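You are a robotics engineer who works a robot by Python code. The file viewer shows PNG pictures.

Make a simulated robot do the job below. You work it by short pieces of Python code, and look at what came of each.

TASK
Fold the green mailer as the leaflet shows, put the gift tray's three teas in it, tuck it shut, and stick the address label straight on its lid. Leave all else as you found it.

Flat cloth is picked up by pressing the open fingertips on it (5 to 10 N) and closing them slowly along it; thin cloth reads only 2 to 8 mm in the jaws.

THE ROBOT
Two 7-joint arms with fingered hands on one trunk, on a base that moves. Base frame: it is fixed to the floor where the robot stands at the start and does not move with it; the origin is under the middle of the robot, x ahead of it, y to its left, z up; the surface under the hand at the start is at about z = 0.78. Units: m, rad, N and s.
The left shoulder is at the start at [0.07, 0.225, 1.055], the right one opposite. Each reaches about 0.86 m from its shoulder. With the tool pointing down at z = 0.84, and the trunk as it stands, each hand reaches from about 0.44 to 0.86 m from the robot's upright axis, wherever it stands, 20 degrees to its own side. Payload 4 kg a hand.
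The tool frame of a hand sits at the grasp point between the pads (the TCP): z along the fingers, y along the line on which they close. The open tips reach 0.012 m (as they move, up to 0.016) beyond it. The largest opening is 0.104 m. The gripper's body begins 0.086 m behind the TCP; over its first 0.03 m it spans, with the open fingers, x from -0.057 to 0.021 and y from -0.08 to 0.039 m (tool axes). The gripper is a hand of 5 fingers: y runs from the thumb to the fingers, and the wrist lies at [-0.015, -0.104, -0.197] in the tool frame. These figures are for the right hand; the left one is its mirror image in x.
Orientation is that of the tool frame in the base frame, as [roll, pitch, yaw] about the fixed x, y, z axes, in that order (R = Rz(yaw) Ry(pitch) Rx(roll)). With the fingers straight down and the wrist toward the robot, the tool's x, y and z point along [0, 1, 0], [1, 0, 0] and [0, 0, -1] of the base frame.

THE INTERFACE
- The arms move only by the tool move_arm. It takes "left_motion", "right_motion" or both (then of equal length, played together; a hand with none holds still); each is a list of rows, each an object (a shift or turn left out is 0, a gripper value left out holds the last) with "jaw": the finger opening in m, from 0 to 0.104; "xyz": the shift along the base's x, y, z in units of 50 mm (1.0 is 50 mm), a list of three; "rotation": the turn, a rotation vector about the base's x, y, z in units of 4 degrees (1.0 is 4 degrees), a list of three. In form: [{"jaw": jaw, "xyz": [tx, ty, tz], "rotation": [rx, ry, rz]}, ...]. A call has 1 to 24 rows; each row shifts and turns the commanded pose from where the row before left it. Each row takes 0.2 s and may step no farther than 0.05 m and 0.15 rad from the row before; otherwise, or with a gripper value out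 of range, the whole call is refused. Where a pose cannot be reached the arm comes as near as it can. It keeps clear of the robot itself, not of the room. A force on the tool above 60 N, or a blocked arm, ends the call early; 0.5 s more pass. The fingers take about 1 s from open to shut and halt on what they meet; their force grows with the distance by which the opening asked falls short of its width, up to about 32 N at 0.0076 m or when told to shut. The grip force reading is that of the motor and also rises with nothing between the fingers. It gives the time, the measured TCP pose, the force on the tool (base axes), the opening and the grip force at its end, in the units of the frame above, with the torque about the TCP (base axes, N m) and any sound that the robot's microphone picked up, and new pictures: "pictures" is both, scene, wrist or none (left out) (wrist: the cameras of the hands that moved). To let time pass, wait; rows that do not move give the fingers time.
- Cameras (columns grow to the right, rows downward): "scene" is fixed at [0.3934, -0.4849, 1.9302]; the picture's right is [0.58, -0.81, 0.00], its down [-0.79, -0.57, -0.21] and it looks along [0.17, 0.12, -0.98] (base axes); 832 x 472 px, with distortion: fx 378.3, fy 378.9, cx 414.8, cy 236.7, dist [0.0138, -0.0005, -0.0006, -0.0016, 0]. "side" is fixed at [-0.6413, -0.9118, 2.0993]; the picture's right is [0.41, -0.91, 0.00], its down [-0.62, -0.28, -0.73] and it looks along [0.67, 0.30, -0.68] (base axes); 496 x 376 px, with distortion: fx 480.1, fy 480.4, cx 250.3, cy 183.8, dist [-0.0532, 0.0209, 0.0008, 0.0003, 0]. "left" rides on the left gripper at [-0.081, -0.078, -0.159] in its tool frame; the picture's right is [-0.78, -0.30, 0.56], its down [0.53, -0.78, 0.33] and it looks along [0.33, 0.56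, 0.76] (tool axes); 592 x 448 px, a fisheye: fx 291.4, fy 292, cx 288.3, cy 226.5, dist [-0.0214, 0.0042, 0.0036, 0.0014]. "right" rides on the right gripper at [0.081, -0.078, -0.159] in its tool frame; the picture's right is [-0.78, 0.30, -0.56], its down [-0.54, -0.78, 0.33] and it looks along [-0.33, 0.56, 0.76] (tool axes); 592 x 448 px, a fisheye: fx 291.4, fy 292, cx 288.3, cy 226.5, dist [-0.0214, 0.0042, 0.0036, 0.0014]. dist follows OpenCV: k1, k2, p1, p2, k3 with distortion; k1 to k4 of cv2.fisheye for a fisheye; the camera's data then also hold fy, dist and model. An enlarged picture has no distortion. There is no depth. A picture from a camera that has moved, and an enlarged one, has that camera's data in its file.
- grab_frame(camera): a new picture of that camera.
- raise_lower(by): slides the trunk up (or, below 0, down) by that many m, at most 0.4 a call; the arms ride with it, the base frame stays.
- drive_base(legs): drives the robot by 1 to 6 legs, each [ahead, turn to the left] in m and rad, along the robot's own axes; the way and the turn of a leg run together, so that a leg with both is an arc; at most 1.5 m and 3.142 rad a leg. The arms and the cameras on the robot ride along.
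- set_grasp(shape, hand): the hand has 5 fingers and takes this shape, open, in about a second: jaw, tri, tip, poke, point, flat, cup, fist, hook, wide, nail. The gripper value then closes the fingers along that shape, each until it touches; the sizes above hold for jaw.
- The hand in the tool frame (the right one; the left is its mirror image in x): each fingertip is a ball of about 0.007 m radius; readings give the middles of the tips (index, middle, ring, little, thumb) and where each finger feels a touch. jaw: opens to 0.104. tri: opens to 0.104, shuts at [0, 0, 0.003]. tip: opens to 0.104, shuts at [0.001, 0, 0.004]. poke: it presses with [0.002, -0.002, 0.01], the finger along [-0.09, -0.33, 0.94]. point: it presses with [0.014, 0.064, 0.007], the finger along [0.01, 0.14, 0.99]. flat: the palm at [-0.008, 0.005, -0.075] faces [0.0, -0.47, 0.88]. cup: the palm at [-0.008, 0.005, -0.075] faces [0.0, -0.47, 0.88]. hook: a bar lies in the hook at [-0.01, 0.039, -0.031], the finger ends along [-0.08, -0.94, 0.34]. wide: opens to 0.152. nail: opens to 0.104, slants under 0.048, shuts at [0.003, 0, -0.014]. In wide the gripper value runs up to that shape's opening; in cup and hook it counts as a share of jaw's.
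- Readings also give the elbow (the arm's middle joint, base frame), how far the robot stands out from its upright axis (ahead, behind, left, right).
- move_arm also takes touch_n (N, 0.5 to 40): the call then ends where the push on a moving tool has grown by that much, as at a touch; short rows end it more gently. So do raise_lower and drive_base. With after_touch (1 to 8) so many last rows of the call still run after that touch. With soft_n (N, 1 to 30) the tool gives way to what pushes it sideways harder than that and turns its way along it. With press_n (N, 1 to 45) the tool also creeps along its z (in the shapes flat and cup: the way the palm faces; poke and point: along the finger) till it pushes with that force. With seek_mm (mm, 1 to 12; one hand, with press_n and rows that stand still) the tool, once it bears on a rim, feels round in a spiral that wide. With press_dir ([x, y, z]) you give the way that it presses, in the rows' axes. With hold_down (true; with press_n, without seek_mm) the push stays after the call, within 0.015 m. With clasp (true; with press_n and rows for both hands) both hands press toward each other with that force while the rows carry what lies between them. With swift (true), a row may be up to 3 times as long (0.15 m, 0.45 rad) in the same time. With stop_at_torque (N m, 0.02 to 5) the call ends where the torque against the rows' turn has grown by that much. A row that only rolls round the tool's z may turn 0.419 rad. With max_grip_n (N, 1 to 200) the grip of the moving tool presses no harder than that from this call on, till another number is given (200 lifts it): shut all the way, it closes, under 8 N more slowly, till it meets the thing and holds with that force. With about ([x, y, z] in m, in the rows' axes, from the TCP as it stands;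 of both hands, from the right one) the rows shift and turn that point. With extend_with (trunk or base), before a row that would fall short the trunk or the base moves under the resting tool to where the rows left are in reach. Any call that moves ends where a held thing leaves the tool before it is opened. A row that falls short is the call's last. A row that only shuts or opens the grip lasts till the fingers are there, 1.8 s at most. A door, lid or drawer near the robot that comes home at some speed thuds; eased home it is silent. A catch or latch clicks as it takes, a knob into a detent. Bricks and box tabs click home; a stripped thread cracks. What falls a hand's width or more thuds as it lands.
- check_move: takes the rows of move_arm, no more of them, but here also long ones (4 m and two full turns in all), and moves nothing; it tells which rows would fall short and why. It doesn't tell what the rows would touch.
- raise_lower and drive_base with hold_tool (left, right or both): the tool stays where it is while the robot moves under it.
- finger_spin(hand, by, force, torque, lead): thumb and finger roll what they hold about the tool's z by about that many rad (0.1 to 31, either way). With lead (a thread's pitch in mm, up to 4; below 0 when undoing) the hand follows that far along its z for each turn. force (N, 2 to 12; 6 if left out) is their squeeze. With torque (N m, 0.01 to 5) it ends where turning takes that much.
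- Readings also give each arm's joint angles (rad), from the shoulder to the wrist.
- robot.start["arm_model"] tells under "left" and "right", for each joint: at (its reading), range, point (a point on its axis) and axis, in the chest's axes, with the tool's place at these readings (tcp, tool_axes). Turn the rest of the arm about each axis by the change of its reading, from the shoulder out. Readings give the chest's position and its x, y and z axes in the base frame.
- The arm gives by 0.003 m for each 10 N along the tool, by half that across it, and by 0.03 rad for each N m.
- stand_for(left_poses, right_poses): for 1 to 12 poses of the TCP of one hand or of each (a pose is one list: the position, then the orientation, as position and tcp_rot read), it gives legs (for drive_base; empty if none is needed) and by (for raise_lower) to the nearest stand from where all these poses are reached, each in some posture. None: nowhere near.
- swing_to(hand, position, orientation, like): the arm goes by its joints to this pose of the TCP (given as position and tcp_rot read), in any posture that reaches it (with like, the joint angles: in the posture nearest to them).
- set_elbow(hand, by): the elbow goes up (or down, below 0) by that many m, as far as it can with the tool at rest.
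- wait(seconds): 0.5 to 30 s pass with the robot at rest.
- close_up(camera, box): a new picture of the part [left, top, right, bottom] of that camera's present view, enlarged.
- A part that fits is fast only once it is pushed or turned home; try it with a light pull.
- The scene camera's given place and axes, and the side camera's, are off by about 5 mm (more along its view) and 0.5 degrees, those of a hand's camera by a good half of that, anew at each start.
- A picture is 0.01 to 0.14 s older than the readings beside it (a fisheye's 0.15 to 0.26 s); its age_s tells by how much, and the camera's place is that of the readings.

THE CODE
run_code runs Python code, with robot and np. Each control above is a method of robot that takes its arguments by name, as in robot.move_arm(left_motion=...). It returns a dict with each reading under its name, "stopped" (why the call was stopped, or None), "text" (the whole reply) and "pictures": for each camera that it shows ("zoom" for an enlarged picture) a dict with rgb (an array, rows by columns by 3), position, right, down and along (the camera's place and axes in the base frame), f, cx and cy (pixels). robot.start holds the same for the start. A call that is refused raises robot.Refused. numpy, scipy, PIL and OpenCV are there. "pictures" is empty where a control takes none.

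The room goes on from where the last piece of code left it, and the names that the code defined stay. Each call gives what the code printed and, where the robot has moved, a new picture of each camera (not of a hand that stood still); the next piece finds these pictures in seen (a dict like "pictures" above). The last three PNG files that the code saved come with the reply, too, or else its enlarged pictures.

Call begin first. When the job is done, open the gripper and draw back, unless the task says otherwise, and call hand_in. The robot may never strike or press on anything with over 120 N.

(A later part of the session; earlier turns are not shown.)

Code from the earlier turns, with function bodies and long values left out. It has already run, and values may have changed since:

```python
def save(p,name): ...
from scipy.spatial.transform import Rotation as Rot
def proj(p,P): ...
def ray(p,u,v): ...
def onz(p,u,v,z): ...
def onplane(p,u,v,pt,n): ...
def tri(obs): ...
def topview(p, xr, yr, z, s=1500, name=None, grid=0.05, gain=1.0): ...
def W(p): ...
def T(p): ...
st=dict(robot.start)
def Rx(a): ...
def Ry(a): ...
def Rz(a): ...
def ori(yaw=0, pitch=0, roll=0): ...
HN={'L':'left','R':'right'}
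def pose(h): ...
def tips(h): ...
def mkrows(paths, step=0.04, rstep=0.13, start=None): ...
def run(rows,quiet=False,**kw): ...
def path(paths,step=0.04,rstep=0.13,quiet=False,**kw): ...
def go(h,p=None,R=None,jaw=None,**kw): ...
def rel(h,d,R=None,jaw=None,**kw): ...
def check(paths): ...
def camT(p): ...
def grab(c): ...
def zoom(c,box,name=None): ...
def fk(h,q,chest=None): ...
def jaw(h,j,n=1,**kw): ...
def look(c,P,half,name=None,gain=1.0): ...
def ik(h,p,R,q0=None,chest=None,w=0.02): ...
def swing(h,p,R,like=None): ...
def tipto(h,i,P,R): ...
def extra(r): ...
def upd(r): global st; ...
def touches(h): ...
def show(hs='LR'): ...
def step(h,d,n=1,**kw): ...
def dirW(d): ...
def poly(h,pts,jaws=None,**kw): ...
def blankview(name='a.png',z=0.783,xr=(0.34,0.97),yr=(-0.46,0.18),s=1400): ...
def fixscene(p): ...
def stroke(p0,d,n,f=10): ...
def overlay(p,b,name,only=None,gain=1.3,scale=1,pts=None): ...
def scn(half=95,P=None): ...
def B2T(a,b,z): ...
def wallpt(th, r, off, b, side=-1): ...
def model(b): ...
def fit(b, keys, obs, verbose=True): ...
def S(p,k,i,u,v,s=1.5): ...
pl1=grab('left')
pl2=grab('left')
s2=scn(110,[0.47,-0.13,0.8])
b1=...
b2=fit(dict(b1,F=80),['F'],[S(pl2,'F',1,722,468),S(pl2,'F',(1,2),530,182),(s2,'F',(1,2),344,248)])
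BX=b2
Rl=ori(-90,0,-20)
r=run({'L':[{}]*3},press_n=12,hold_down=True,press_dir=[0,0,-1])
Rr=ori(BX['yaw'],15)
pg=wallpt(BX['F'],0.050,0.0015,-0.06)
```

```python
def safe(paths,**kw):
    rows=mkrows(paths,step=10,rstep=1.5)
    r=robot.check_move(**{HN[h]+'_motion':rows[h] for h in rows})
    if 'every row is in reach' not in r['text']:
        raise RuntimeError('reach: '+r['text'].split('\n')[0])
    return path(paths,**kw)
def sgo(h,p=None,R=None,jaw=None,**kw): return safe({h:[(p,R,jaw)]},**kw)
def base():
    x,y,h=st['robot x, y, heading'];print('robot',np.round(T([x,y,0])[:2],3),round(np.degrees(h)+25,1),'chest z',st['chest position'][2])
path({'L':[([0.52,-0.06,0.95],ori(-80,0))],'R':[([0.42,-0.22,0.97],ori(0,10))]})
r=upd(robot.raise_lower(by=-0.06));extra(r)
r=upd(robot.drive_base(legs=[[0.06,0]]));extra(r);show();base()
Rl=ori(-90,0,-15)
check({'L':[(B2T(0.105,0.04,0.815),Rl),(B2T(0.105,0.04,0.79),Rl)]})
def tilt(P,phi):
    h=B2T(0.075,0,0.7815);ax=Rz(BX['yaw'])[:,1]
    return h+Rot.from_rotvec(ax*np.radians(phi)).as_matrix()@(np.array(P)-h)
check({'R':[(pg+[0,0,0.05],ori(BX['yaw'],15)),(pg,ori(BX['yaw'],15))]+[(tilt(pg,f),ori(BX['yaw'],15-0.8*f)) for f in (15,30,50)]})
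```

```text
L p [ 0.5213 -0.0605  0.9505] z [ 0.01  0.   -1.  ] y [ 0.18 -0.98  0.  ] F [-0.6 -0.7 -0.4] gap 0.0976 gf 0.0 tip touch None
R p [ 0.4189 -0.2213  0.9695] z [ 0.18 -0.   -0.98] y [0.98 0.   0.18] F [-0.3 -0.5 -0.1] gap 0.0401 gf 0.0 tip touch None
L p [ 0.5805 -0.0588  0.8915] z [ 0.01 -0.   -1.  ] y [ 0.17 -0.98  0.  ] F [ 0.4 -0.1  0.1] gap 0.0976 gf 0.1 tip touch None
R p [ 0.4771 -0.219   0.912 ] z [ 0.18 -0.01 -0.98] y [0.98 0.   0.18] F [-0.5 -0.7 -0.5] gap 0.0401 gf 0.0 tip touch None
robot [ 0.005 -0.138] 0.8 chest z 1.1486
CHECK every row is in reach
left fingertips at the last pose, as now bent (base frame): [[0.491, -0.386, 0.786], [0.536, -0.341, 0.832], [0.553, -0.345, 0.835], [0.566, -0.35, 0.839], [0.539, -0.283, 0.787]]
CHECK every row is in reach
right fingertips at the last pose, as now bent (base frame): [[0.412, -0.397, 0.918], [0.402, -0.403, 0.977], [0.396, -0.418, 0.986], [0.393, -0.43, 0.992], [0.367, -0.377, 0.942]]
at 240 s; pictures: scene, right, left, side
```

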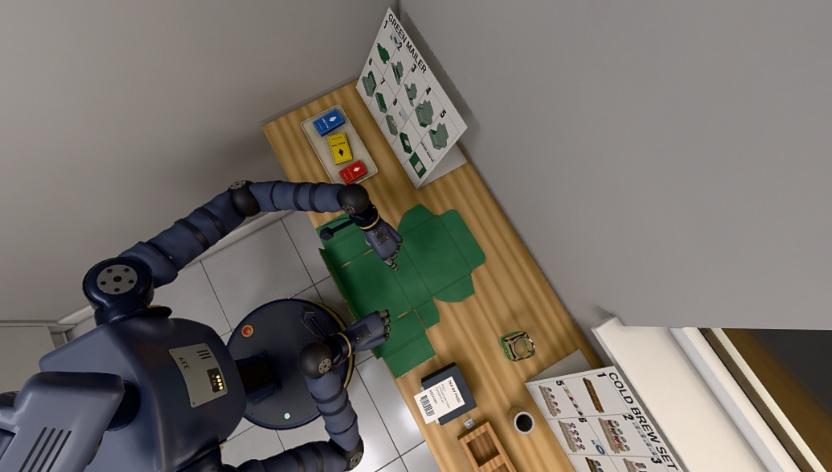

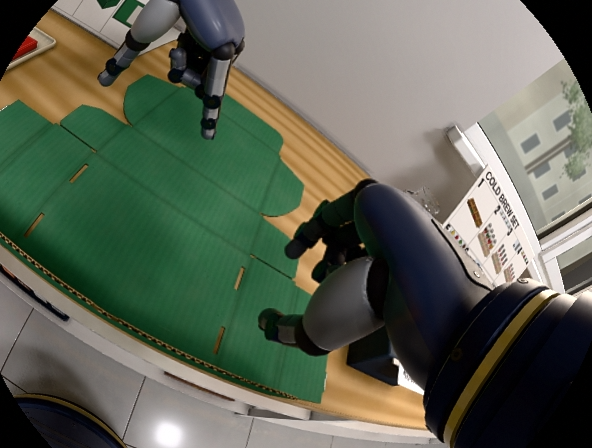

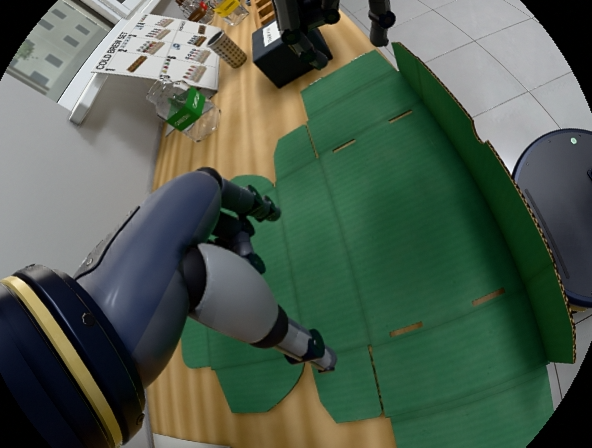

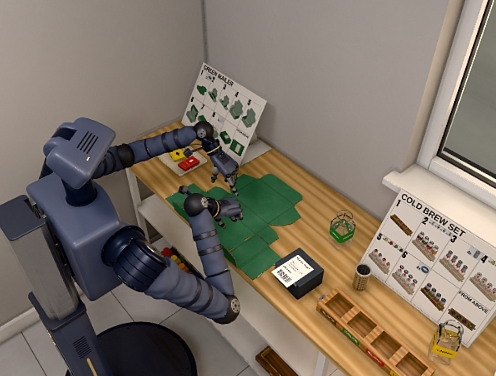

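```python
sgo('L',B2T(0.103,0.04,0.812),Rl,0.1,quiet=True)
rel('L',[0,0,-0.035],step=0.004,touch_n=2);print(np.round(tips('L')[[0,4]],4))
r=run({'L':[{}]*3},press_n=12,hold_down=True,press_dir=[0,0,-1])
Rr=ori(BX['yaw'],15)
safe({'R':[(pg+[0,0,0.06],Rr,0.04),(pg+[0,0,0.002],Rr,0.04)]})
jaw('R',0.0,max_grip_n=9)
path({'R':[(tilt(pg+[0,0,0.002],f),ori(BX['yaw'],15-0.8*f)) for f in (5,10,15,20)]})
show('L')
```

```text
>> stopped in row 7 (left hand): the force on the tool changed by as much as was asked; the commanded pose now lies on the row's line, as far along as the tool got
L p [ 0.6071 -0.086   0.7931] z [-0.26  0.   -0.97] y [-0. -1. -0.] F [-1.   0.1  0.7] gap 0.1005 gf 0.2 tip touch [[0.0018, 0.056, 0.0094], None, None, None, [0.0026, -0.0581, 0.0088]]
[[ 0.6063 -0.1422  0.7904]
 [ 0.6067 -0.0275  0.7914]]
  >> left_still pressing with: 12
L p [ 0.6072 -0.0865  0.7903] z [-0.26  0.   -0.97] y [-0. -1. -0.] F [ 0.4 -0.1 10.1] gap 0.0961 gf 0.2 tip touch [[0.0008, 0.0562, 0.0085], None, None, None, [0.0033, -0.0625, 0.0065]]
  >> left_still pressing with: 12
R p [ 0.4213 -0.1872  0.8331] z [ 0.26  0.   -0.97] y [0.97 0.01 0.26] F [ 0.3  1.  -1.1] gap 0.0401 gf 0.0 tip touch None
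  >> left_still pressing with: 12
R p [ 0.4212 -0.1871  0.8332] z [ 0.26  0.   -0.97] y [0.97 0.01 0.26] F [-0.3  0.2  0.3] gap 0.0 gf 8.8 tip touch [[0.0016, -0.0006, 0.0036], None, None, None, [-0.0004, -0.0042, 0.0031]]
  >> left_still pressing with: 12
R p [ 0.4517 -0.1889  0.8854] z [-0.03 -0.   -1.  ] y [ 1.    0.01 -0.03] F [ 0.2  0.6 -2.6] gap 0.0009 gf 9.2 tip touch [[0.0021, -0.0009, 0.0034], None, None, None, [0.0004, -0.0046, 0.0035]]
L p [ 0.6078 -0.0867  0.7906] z [-0.26  0.   -0.97] y [-0. -1. -0.] F [-0.2  0.  12.3] gap 0.096 gf 0.1 tip touch [[0.0018, 0.0561, 0.0078], None, None, None, [0.0029, -0.0617, 0.007]]
at 250 s; pictures: scene, right, left, side
```

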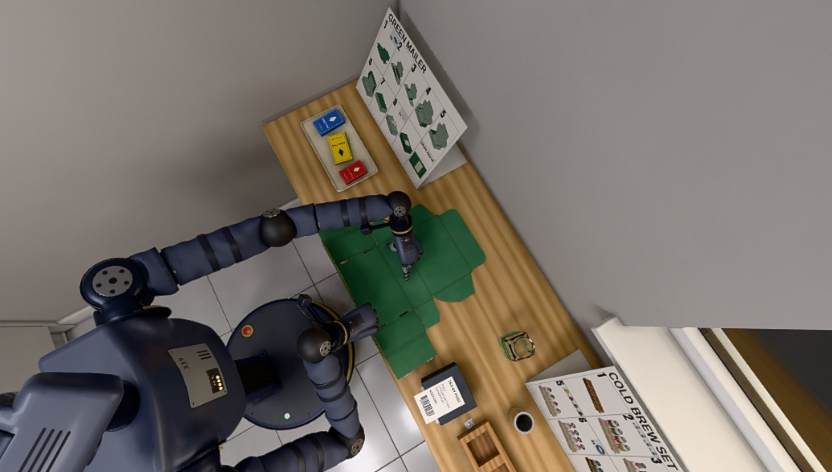

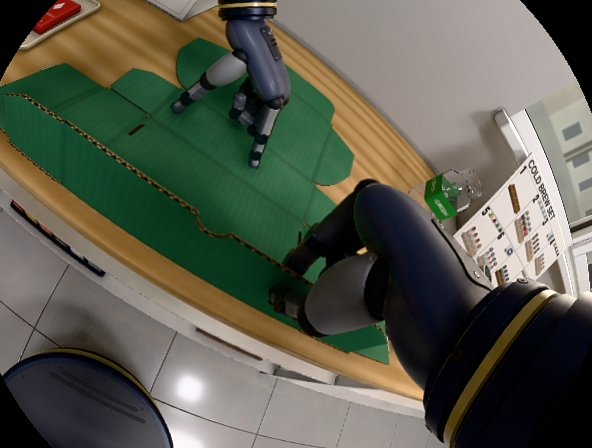

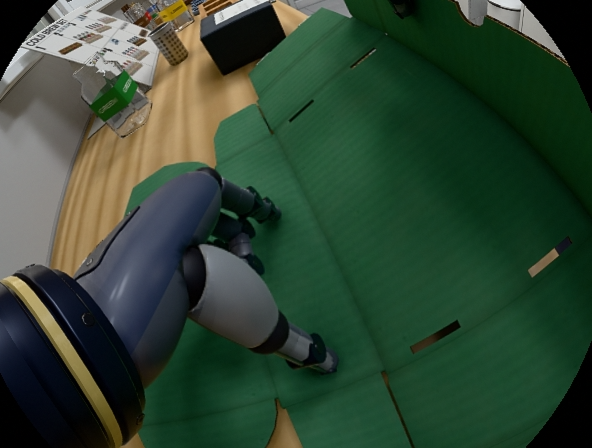

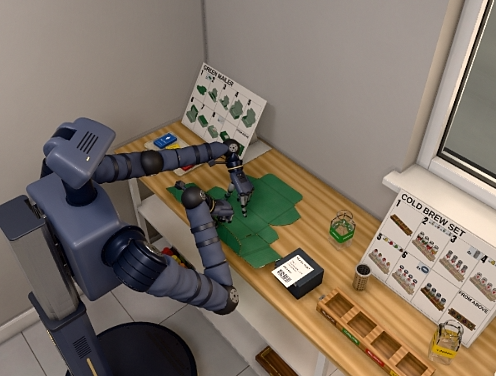

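```python
path({'R':[(tilt(pg+[0,0,0.002],f),ori(BX['yaw'],15-0.8*f)) for f in (26,32,38,43,48)]})
show('L')
look('side',B2T(0.03,0,0.86),70,'a.png',gain=1.3)
```

```text
>> left_still pressing with: 12
R p [ 0.5106 -0.1858  0.9366] z [-0.4   0.   -0.92] y [ 0.92  0.01 -0.4 ] F [-1.1 -2.5 -1.4] gap 0.0008 gf 9.1 tip touch [[0.0019, -0.0019, 0.0029], None, None, None, [-0.0006, -0.0045, 0.0029]]
L p [ 0.6076 -0.0866  0.7906] z [-0.26 -0.   -0.97] y [-0. -1.  0.] F [-0.5 -0.6 12.4] gap 0.0959 gf 0.8 tip touch [[0.0015, 0.0556, 0.0084], None, None, None, [0.003, -0.063, 0.0074]]
at 251 s; pictures: scene, right, side, a.png
```

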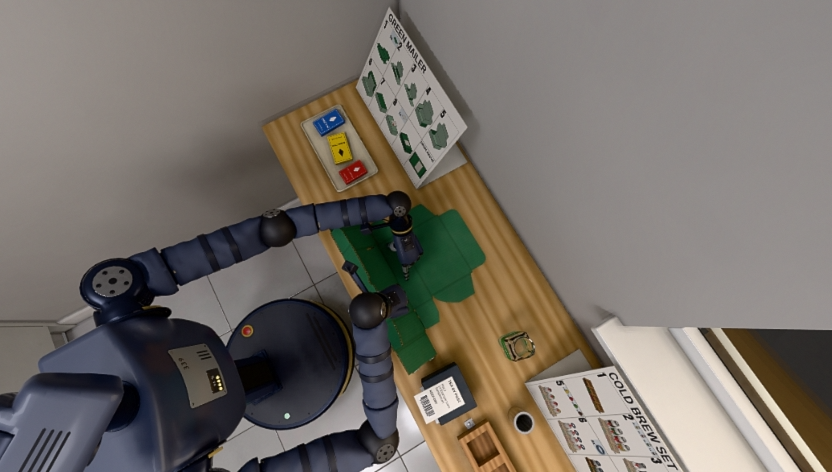

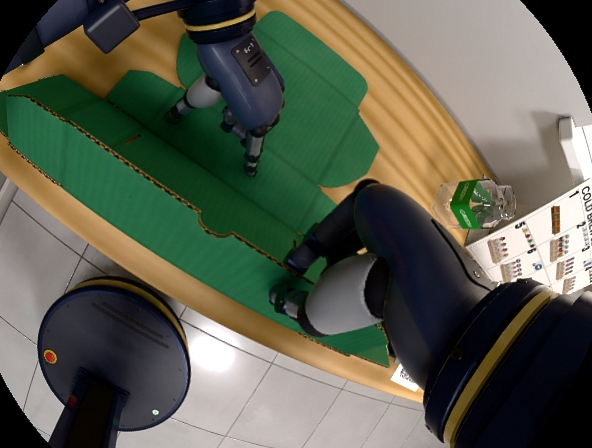

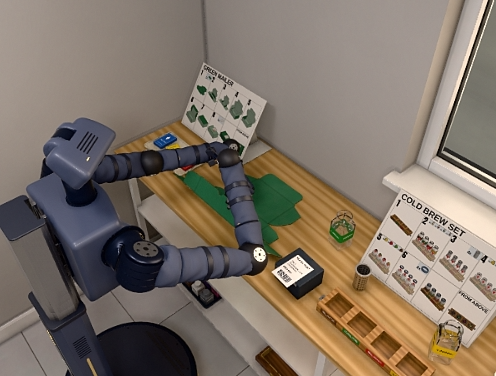

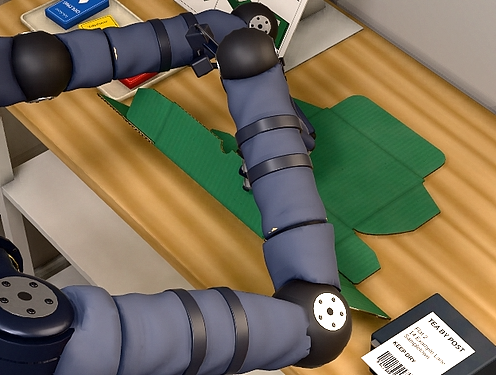

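```python
path({'R':[(tilt(pg+[0,0,0.002],f),ori(BX['yaw'],15-0.8*f)) for f in (42,35,27)]})
safe({'L':[(pose('L')[0]+[0,0,0.05],Rl),(pose('L')[0]+[-0.01,0.04,0.12],ori(-90,0))]})
path({'R':[(tilt(pg+[0,0,0.002],f),ori(BX['yaw'],15-0.8*f)) for f in (20,13,6,0)]})
look('side',B2T(0.05,0,0.83),70,'a.png',gain=1.3)
pr=grab('right');pl=grab('left');s2=scn(130)
overlay(pr,dict(BX,B=28),'b.png',scale=1.5);overlay(s2,dict(BX,B=28),'c.png')
```

```text
>> left_still pressing with: 12
R p [ 0.4631 -0.1862  0.898 ] z [-0.11 -0.01 -0.99] y [ 0.99  0.02 -0.11] F [-0.9 -0.1 -0.2] gap 0.0008 gf 8.7 tip touch [[0.0017, -0.0013, 0.002], None, None, None, [-0.0006, -0.0039, 0.0046]]
  >> stopped in row 3 (left hand): the held thing left the tool; the commanded pose is now the measured one
L p [ 0.6078 -0.0857  0.8115] z [-0.26  0.   -0.97] y [-0. -1. -0.] F [-0.2  0.7  0.2] gap 0.0921 gf 0.0 tip touch None
R p [ 0.4206 -0.1863  0.8345] z [ 0.26  0.01 -0.97] y [0.97 0.01 0.26] F [-0.3  0.1 -0.6] gap 0.0007 gf 8.8 tip touch [[0.0018, -0.001, 0.0026], None, None, None, [0.0001, -0.0041, 0.0032]]
at 257 s; pictures: scene, right, left, side, a.png, b.png, c.png
```

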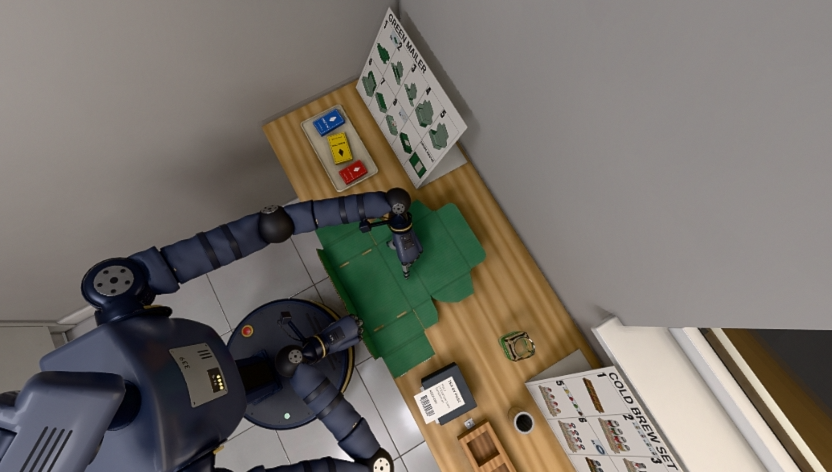

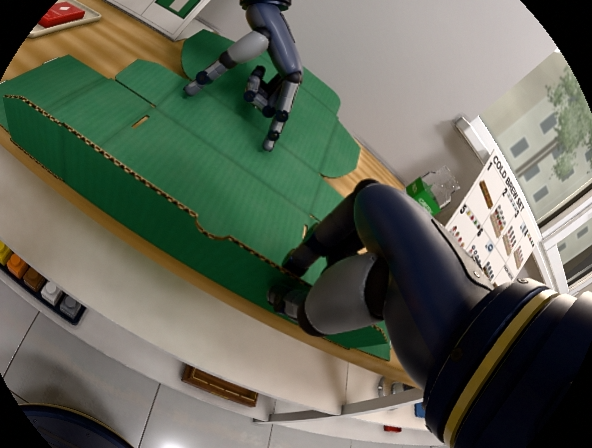

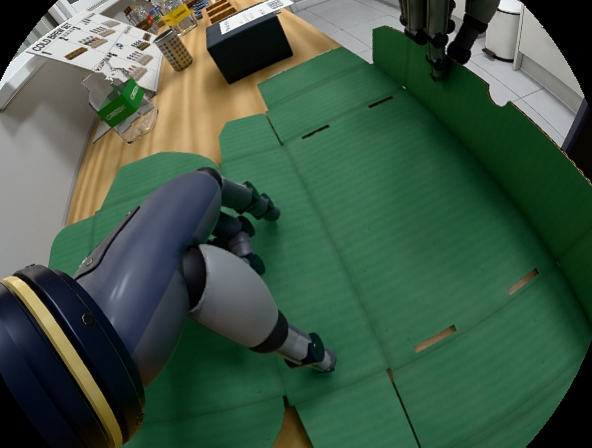

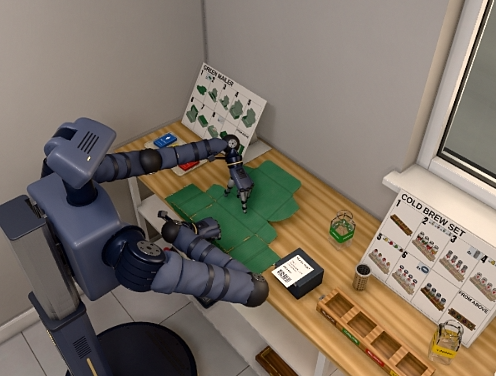

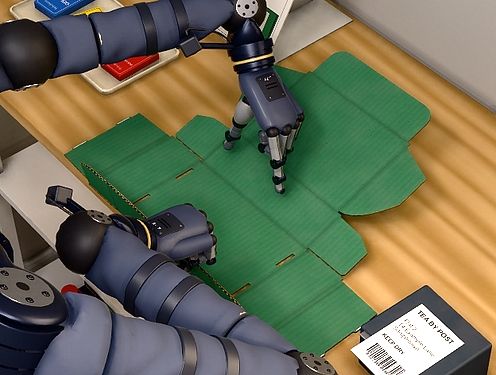

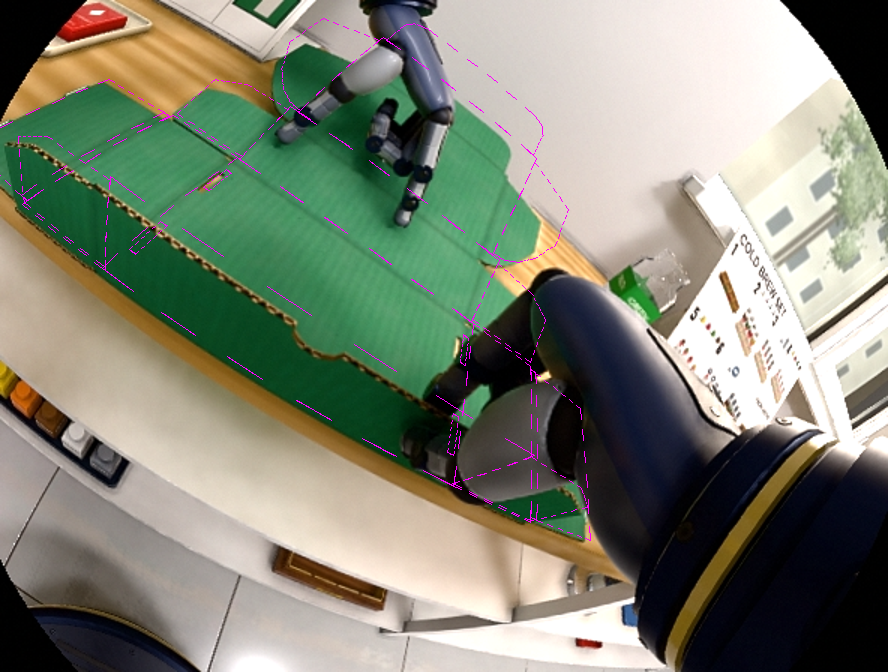

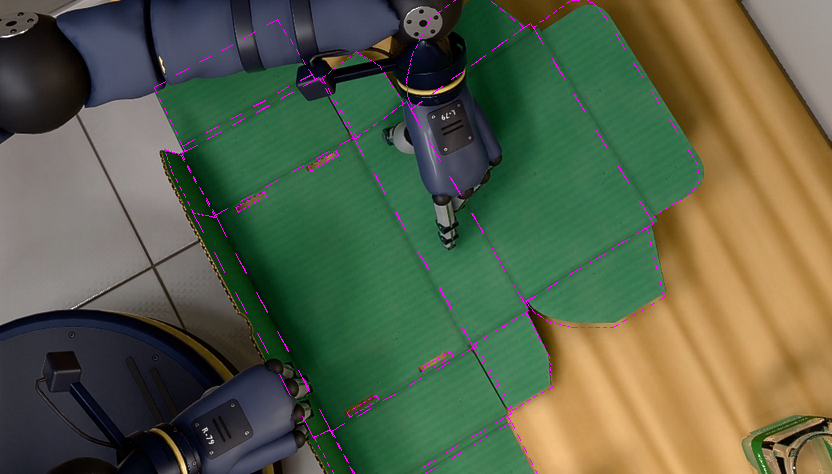

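```python
class Stop(Exception): pass
def run(rows,quiet=False,allow=False,**kw):
    hs=list(rows);N=len(rows[hs[0]]);r=None
    for i in range(0,N,24):
        a={HN[h]+'_motion':rows[h][i:i+24] for h in hs}
        r=upd(robot.move_arm(**a,**kw));extra(r)
        bad=('out of reach' in r['text']) or (r['stopped'] and not ('touch_n' in kw and 'as much as was asked' in r['text']))
        if bad and not allow:
            show(''.join(hs));raise Stop(str(r['stopped']))
        if r['stopped']: break
    if not quiet: show(''.join(hs))
    return r
def unhold(h,dz=0.03,R=None):
    p=pose(h)[0]+np.array([0,0,dz])
    r=go(h,p,R,allow=True,quiet=True)
    if r['stopped']: go(h,p,R,quiet=True)
jaw('R',0.045,max_grip_n=200,quiet=True)
safe({'L':[([0.56,-0.05,0.93],ori(-80,0))],'R':[(pose('R')[0]+[0.0,0,0.09],ori(0,10))]})
safe({'L':[([0.44,-0.02,0.95],ori(-80,0))],'R':[([0.48,-0.25,0.97],ori(0,0))]})
upd(robot.set_grasp(shape='nail',hand='right'));jaw('R',0.045,quiet=True)
r=upd(robot.drive_base(legs=[[0.10,0]]));extra(r);show();base()
pr=grab('right');pl=grab('left');s2=scn(130)
overlay(pr,dict(BX,B=17),'a.png',scale=1.5);overlay(pl,dict(BX,B=17),'b.png',scale=1.5);overlay(s2,dict(BX,B=17),'c.png')
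```

```text
L p [ 0.5583 -0.049   0.9294] z [ 0.    0.01 -1.  ] y [ 0.17 -0.98 -0.  ] F [-1.1 -0.3  0.5] gap 0.0921 gf 0.0 tip touch None
R p [ 0.4171 -0.1875  0.9256] z [ 0.18 -0.01 -0.98] y [ 0.98 -0.    0.18] F [0.1 0.4 0.5] gap 0.0452 gf 0.1 tip touch None
L p [ 0.4422 -0.0217  0.949 ] z [-0. -0. -1.] y [ 0.17 -0.99  0.  ] F [ 0.2  0.3 -0.2] gap 0.0921 gf 0.1 tip touch None
R p [ 0.4816 -0.2511  0.9686] z [-0.01  0.01 -1.  ] y [ 1.    0.01 -0.01] F [ 1.4  0.  -0.7] gap 0.0452 gf 0.1 tip touch None
L p [ 0.5388 -0.0191  0.951 ] z [ 0. -0. -1.] y [ 0.17 -0.98  0.  ] F [-1.1 -0.9  0.4] gap 0.0921 gf 0.1 tip touch None
R p [ 0.5795 -0.2482  0.9706] z [-0.    0.01 -1.  ] y [ 1.    0.01 -0.  ] F [-0.  -0.4  0.4] gap 0.0442 gf 0.2 nail touch None
robot [ 0.107 -0.139] 1.1 chest z 1.1482
at 268 s; pictures: scene, right, left, side, a.png, b.png, c.png
```

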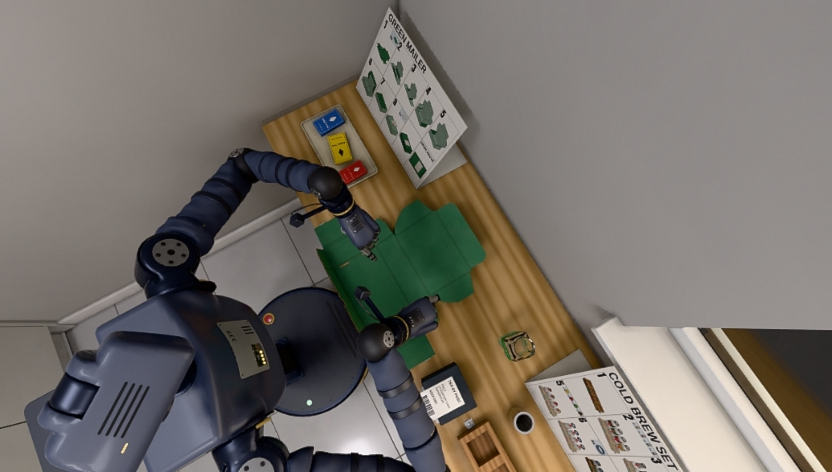

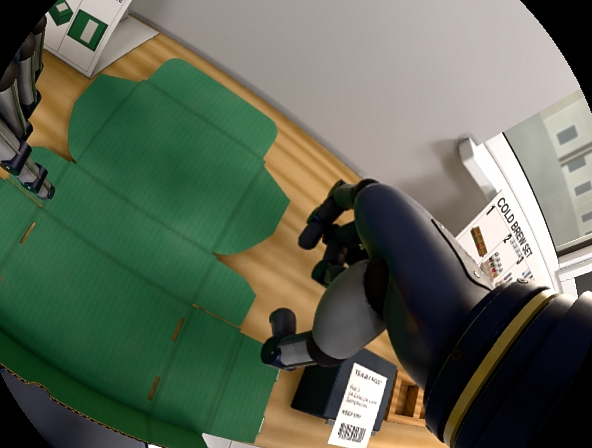

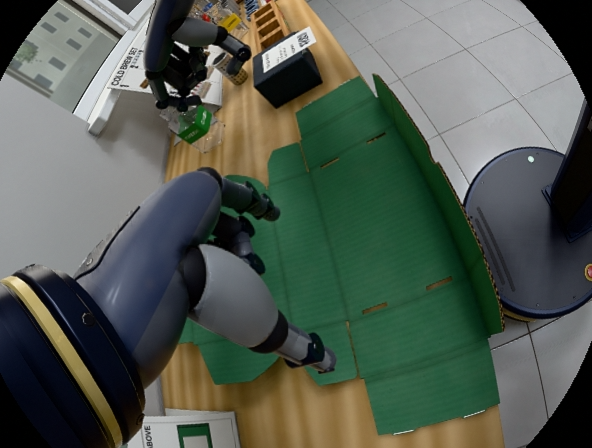

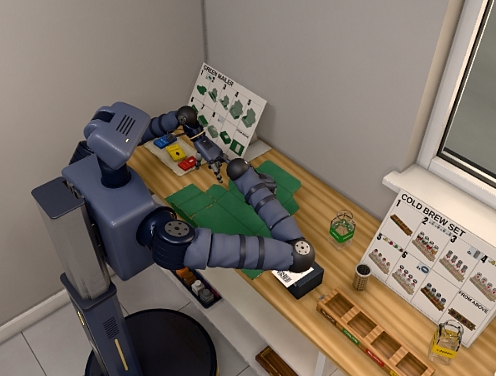

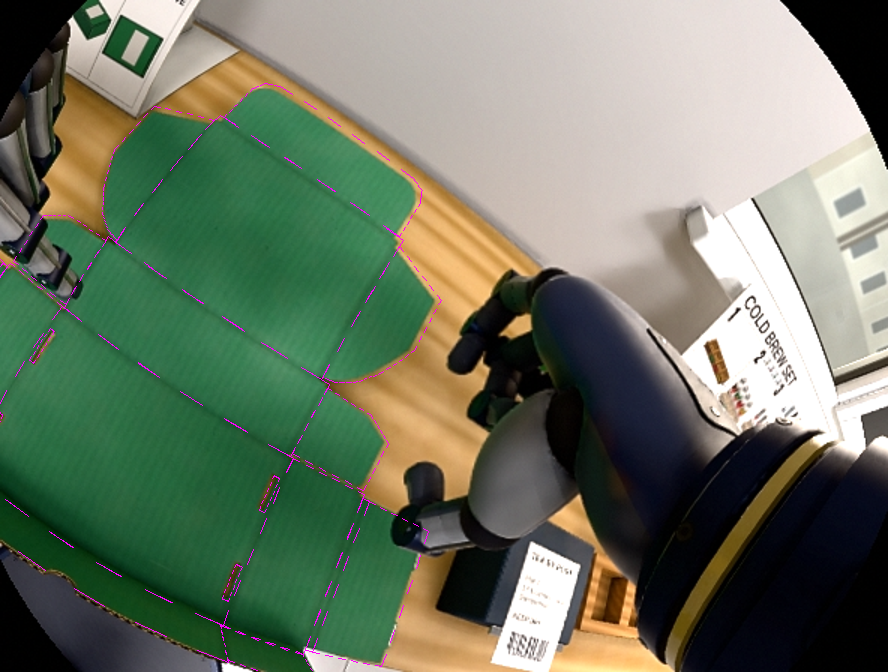

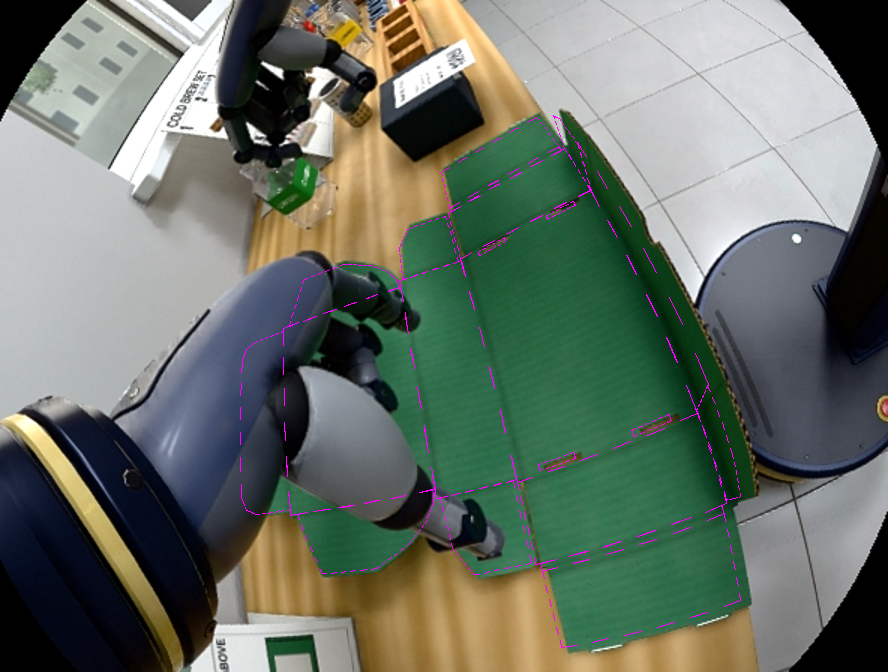

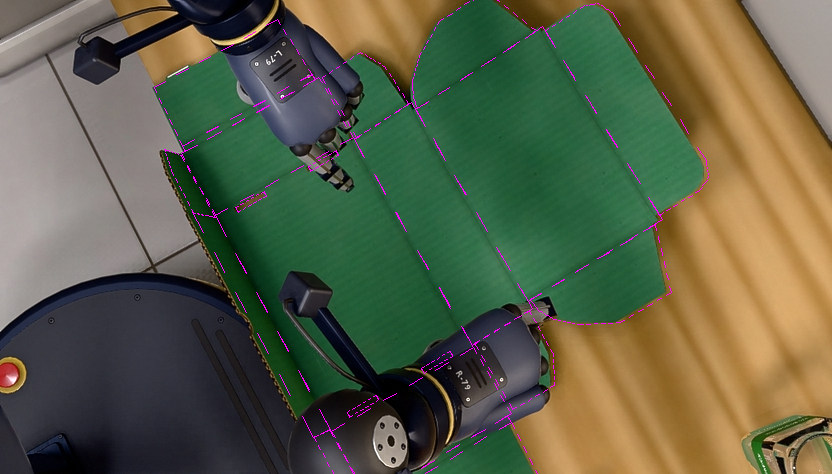

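```python
BX['B']=16.5;BX['F']=77
def hold(h,p,R,j,f=12,above=0.02):
    sgo(h,np.array(p)+[0,0,above],R,j,quiet=True)
    rel(h,[0,0,-above-0.015],step=0.004,touch_n=2,quiet=True)
    run({h:[{}]*3},press_n=f,hold_down=True,press_dir=[0,0,-1])
Rl=ori(-90,0,5)
sgo('L',B2T(0.0,0.045,0.90),Rl,0.1,quiet=True)
hold('L',B2T(0.0,0.045,0.793),Rl,0.1)
Rr=ori(BX['yaw'],-8)
def bw(th,r,off=0.0105,b=-0.03): return wallpt(th,r,off,b,side=1)
w=[bw(16.5,0.27,-0.07),bw(16.5,0.287,-0.02),bw(16.5,0.287,0.017),bw(16.5,0.260,0.017)]
P=[(tipto('R',0,x,Rr),Rr) for x in w]
check({'R':P+[(tipto('R',0,bw(t,0.26),Rr),Rr) for t in (40,70,100)]})
safe({'R':P[:3]})
overlay(grab('right'),BX,'a.png',scale=1.5)
look('side',w[2],30,'b.png',gain=1.3)
```

```text
>> stopped in row 8 (left hand): the force on the tool changed by as much as was asked; the commanded pose now lies on the row's line, as far along as the tool got
  >> left_still pressing with: 12
L p [ 0.502  -0.0817  0.7907] z [ 0.09 -0.   -1.  ] y [-0. -1.  0.] F [-0.3  2.3 11.1] gap 0.0878 gf 0.0 tip touch [[-0.0018, 0.0611, 0.0083], None, None, None, [-0.0033, -0.0658, 0.0074]]
CHECK every row is in reach
right fingertips at the last pose, as now bent (base frame): [[0.428, -0.371, 1.042], [0.398, -0.368, 1.079], [0.389, -0.382, 1.087], [0.384, -0.393, 1.093], [0.374, -0.347, 1.051]]
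  >> left_still pressing with: 12
R p [ 0.828  -0.1525  0.8387] z [-0.14  0.   -0.99] y [ 0.99  0.01 -0.14] F [ 0.5 -0.2  0.3] gap 0.0442 gf 0.0 nail touch None
at 280 s; pictures: scene, right, left, side, a.png, b.png
```

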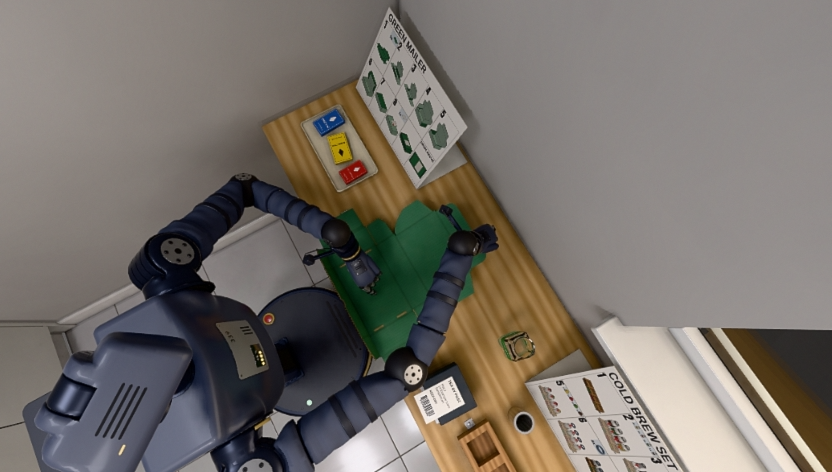

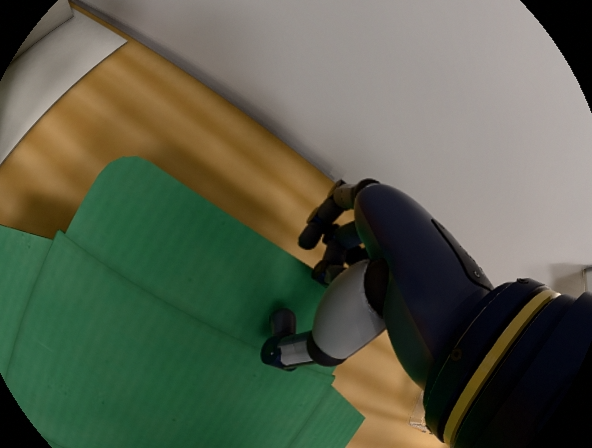

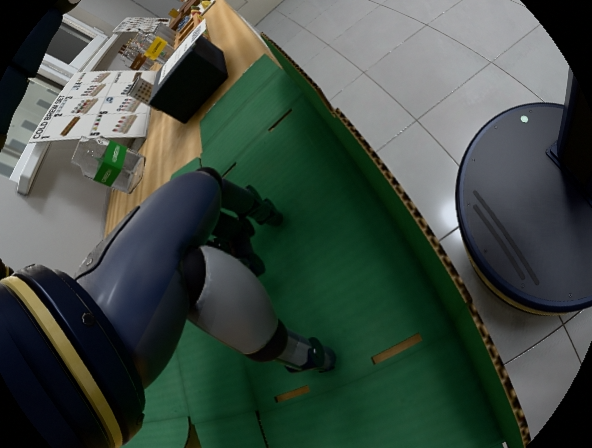

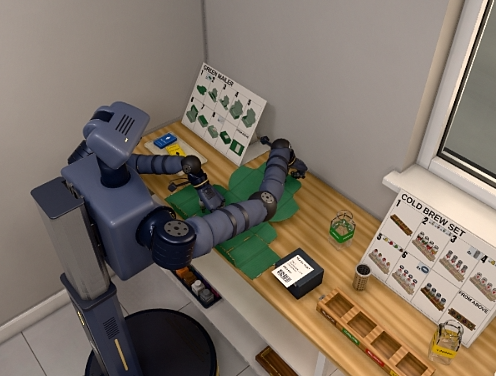

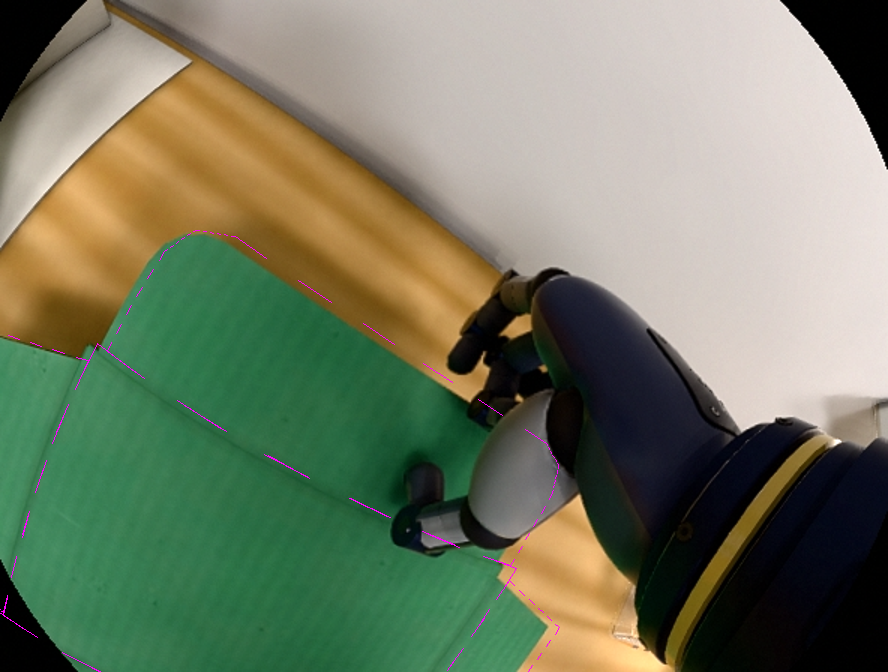

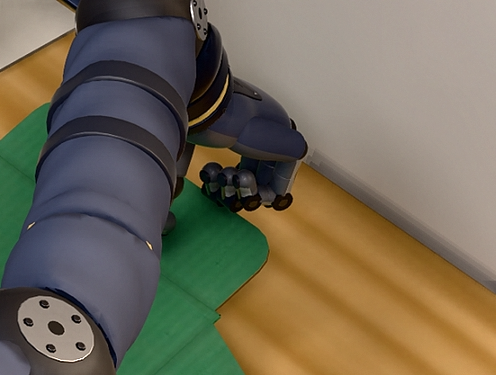

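```python
pr=grab('right')
b=fit(BX,['B','u','v'],[S(pr,'lid',1,90,345),S(pr,'lid',2,498,574),S(pr,'fR',5,547,627),S(pr,'tuck',(3,4),350,315),S(pr,'fL',5,0,337)])
b=fit(BX,['B'],[S(pr,'lid',1,90,345),S(pr,'lid',2,498,574),S(pr,'fR',5,547,627),S(pr,'tuck',(3,4),350,315)])
print(np.round(tips('R'),4),model(b)['tuck'][3])
```

```text
{'B': 13.2, 'u': 0.5001, 'v': -0.1285} res [ 1.5 -6.6 -2.1  5.6 -0.7  0.8  1.7 -0.3  0.2  5.6 -3.7  7.7  4.5]
{'B': 14.9} res [ 3.4 -3.3 -1.   7.4 -2.8  2.7  3.4 -2.3  2.5  1.1]
[[ 0.8593 -0.1517  0.8481]
 [ 0.8306 -0.1617  0.8853]
 [ 0.8297 -0.1779  0.8942]
 [ 0.8289 -0.1898  0.9001]
 [ 0.8005 -0.1526  0.8579]] [ 0.84096819 -0.04212004  0.85309641]
at 282 s; pictures: none, as the robot has not moved
```

```python
BX['B']=14.7
Rr=ori(BX['yaw'],-17)
w=[bw(14.7,0.287,0.015),bw(14.7,0.259,0.015)]
safe({'R':[(tipto('R',0,x,Rr),Rr) for x in w]},step=0.015)
save(grab('right'),'c.png')
safe({'R':[(tipto('R',0,bw(t,0.259),Rr),Rr) for t in (20,28,36,44,52,60)]})
r=upd(robot.wait(seconds=0.6));print(np.round(T(r['right_mean force']),2),touches('R'))
overlay(grab('right'),dict(BX,B=60),'a.png',scale=1.5)
overlay(look('side',B2T(0.1,0,0.88),70),dict(BX,B=60),'b.png',scale=1.6)
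```

```text
>> left_still pressing with: 12
R p [ 0.8033 -0.1541  0.8313] z [-0.29 -0.01 -0.96] y [ 0.96  0.01 -0.29] F [ 4.9 -0.3  1.1] gap 0.0464 gf 0.0 nail touch [[0.0006, 0.0315, -0.0181], [-0.0116, 0.0324, -0.0223], None, None, None]
  >> left_still pressing with: 12
R p [ 0.6794 -0.1554  0.9988] z [-0.29  0.   -0.96] y [ 0.96  0.01 -0.29] F [ 2.5 -1.4  3.7] gap 0.0426 gf 0.1 nail touch [[0.0018, 0.021, -0.0156], [-0.011, 0.0189, -0.0225], None, None, None]
[ 3.07 -0.9   3.32] [[0.0011, 0.0222, -0.0148], [-0.0114, 0.0196, -0.0222], None, None, None]
at 290 s; pictures: scene, right, left, side, c.png, a.png, b.png
```

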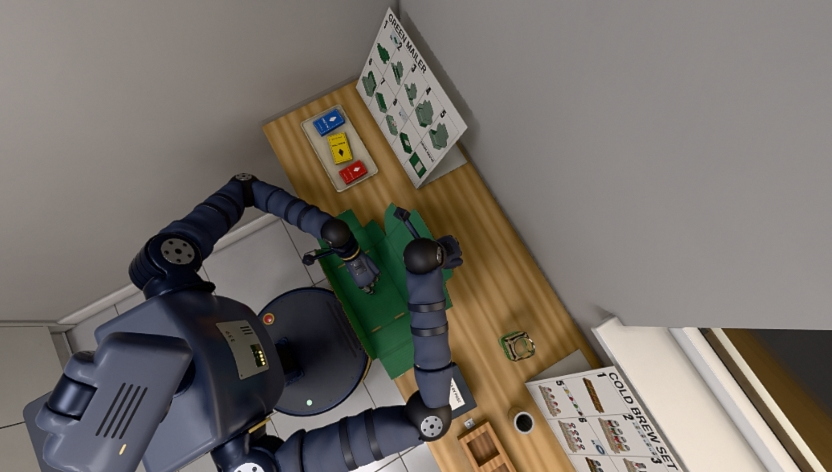

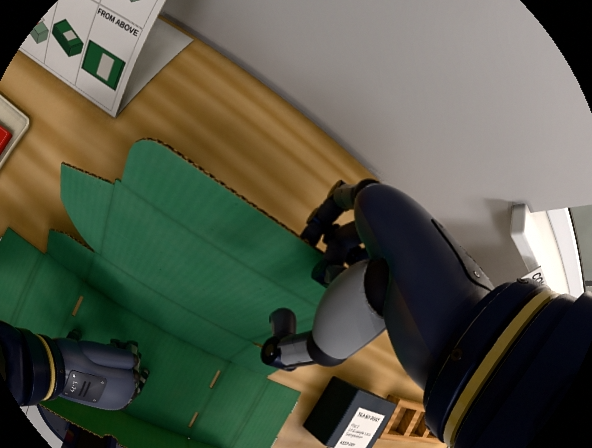

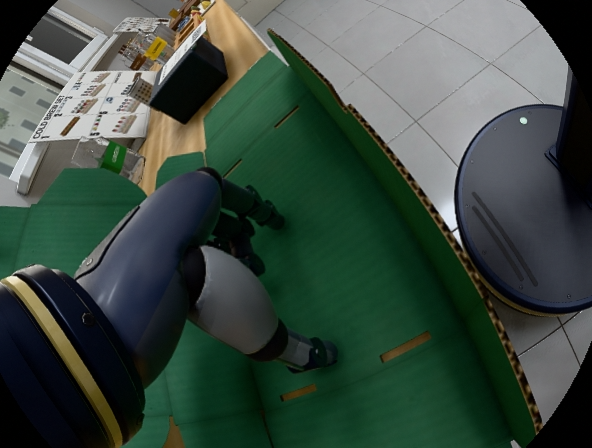

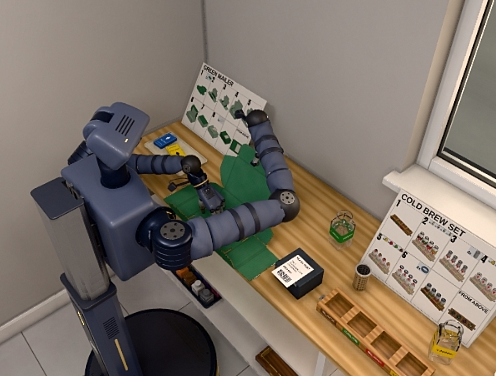

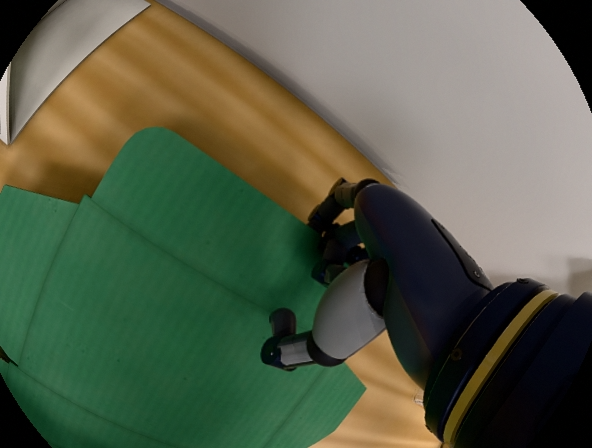

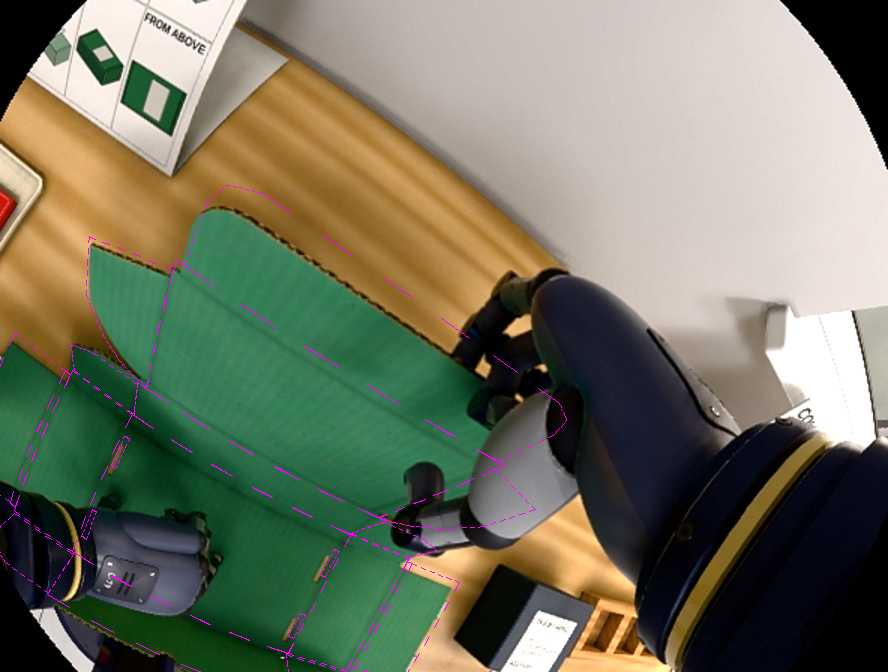

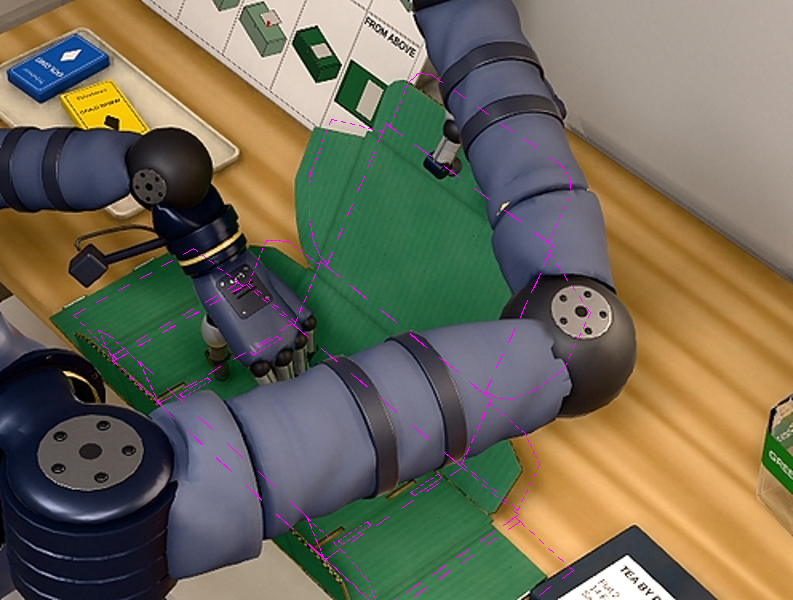

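```python
safe({'R':[(tipto('R',0,bw(t,r_),Rr),Rr) for t,r_ in ((54,0.26),(46,0.261),(38,0.263),(33,0.268),(33,0.29),(45,0.31))]})
show('L')
pr=grab('right');pl=grab('left');s2=scn(130)
overlay(pr,dict(BX,B=35),'a.png',scale=1.5);overlay(pl,dict(BX,B=35),'b.png',scale=1.5)
```

```text
>> left_still pressing with: 12
R p [ 0.7751 -0.1533  0.9883] z [-0.29 -0.   -0.96] y [ 0.96  0.02 -0.29] F [ 1.  -0.7 -0.5] gap 0.0452 gf 0.0 nail touch None
L p [ 0.4996 -0.0826  0.7927] z [ 0.09 -0.01 -1.  ] y [-0.   -1.    0.01] F [-1.8 -1.4 10.7] gap 0.0837 gf 0.1 tip touch [[-0.0046, 0.0545, 0.0109], None, None, None, [-0.0059, -0.0602, 0.0092]]
at 296 s; pictures: scene, right, side, a.png, b.png
```

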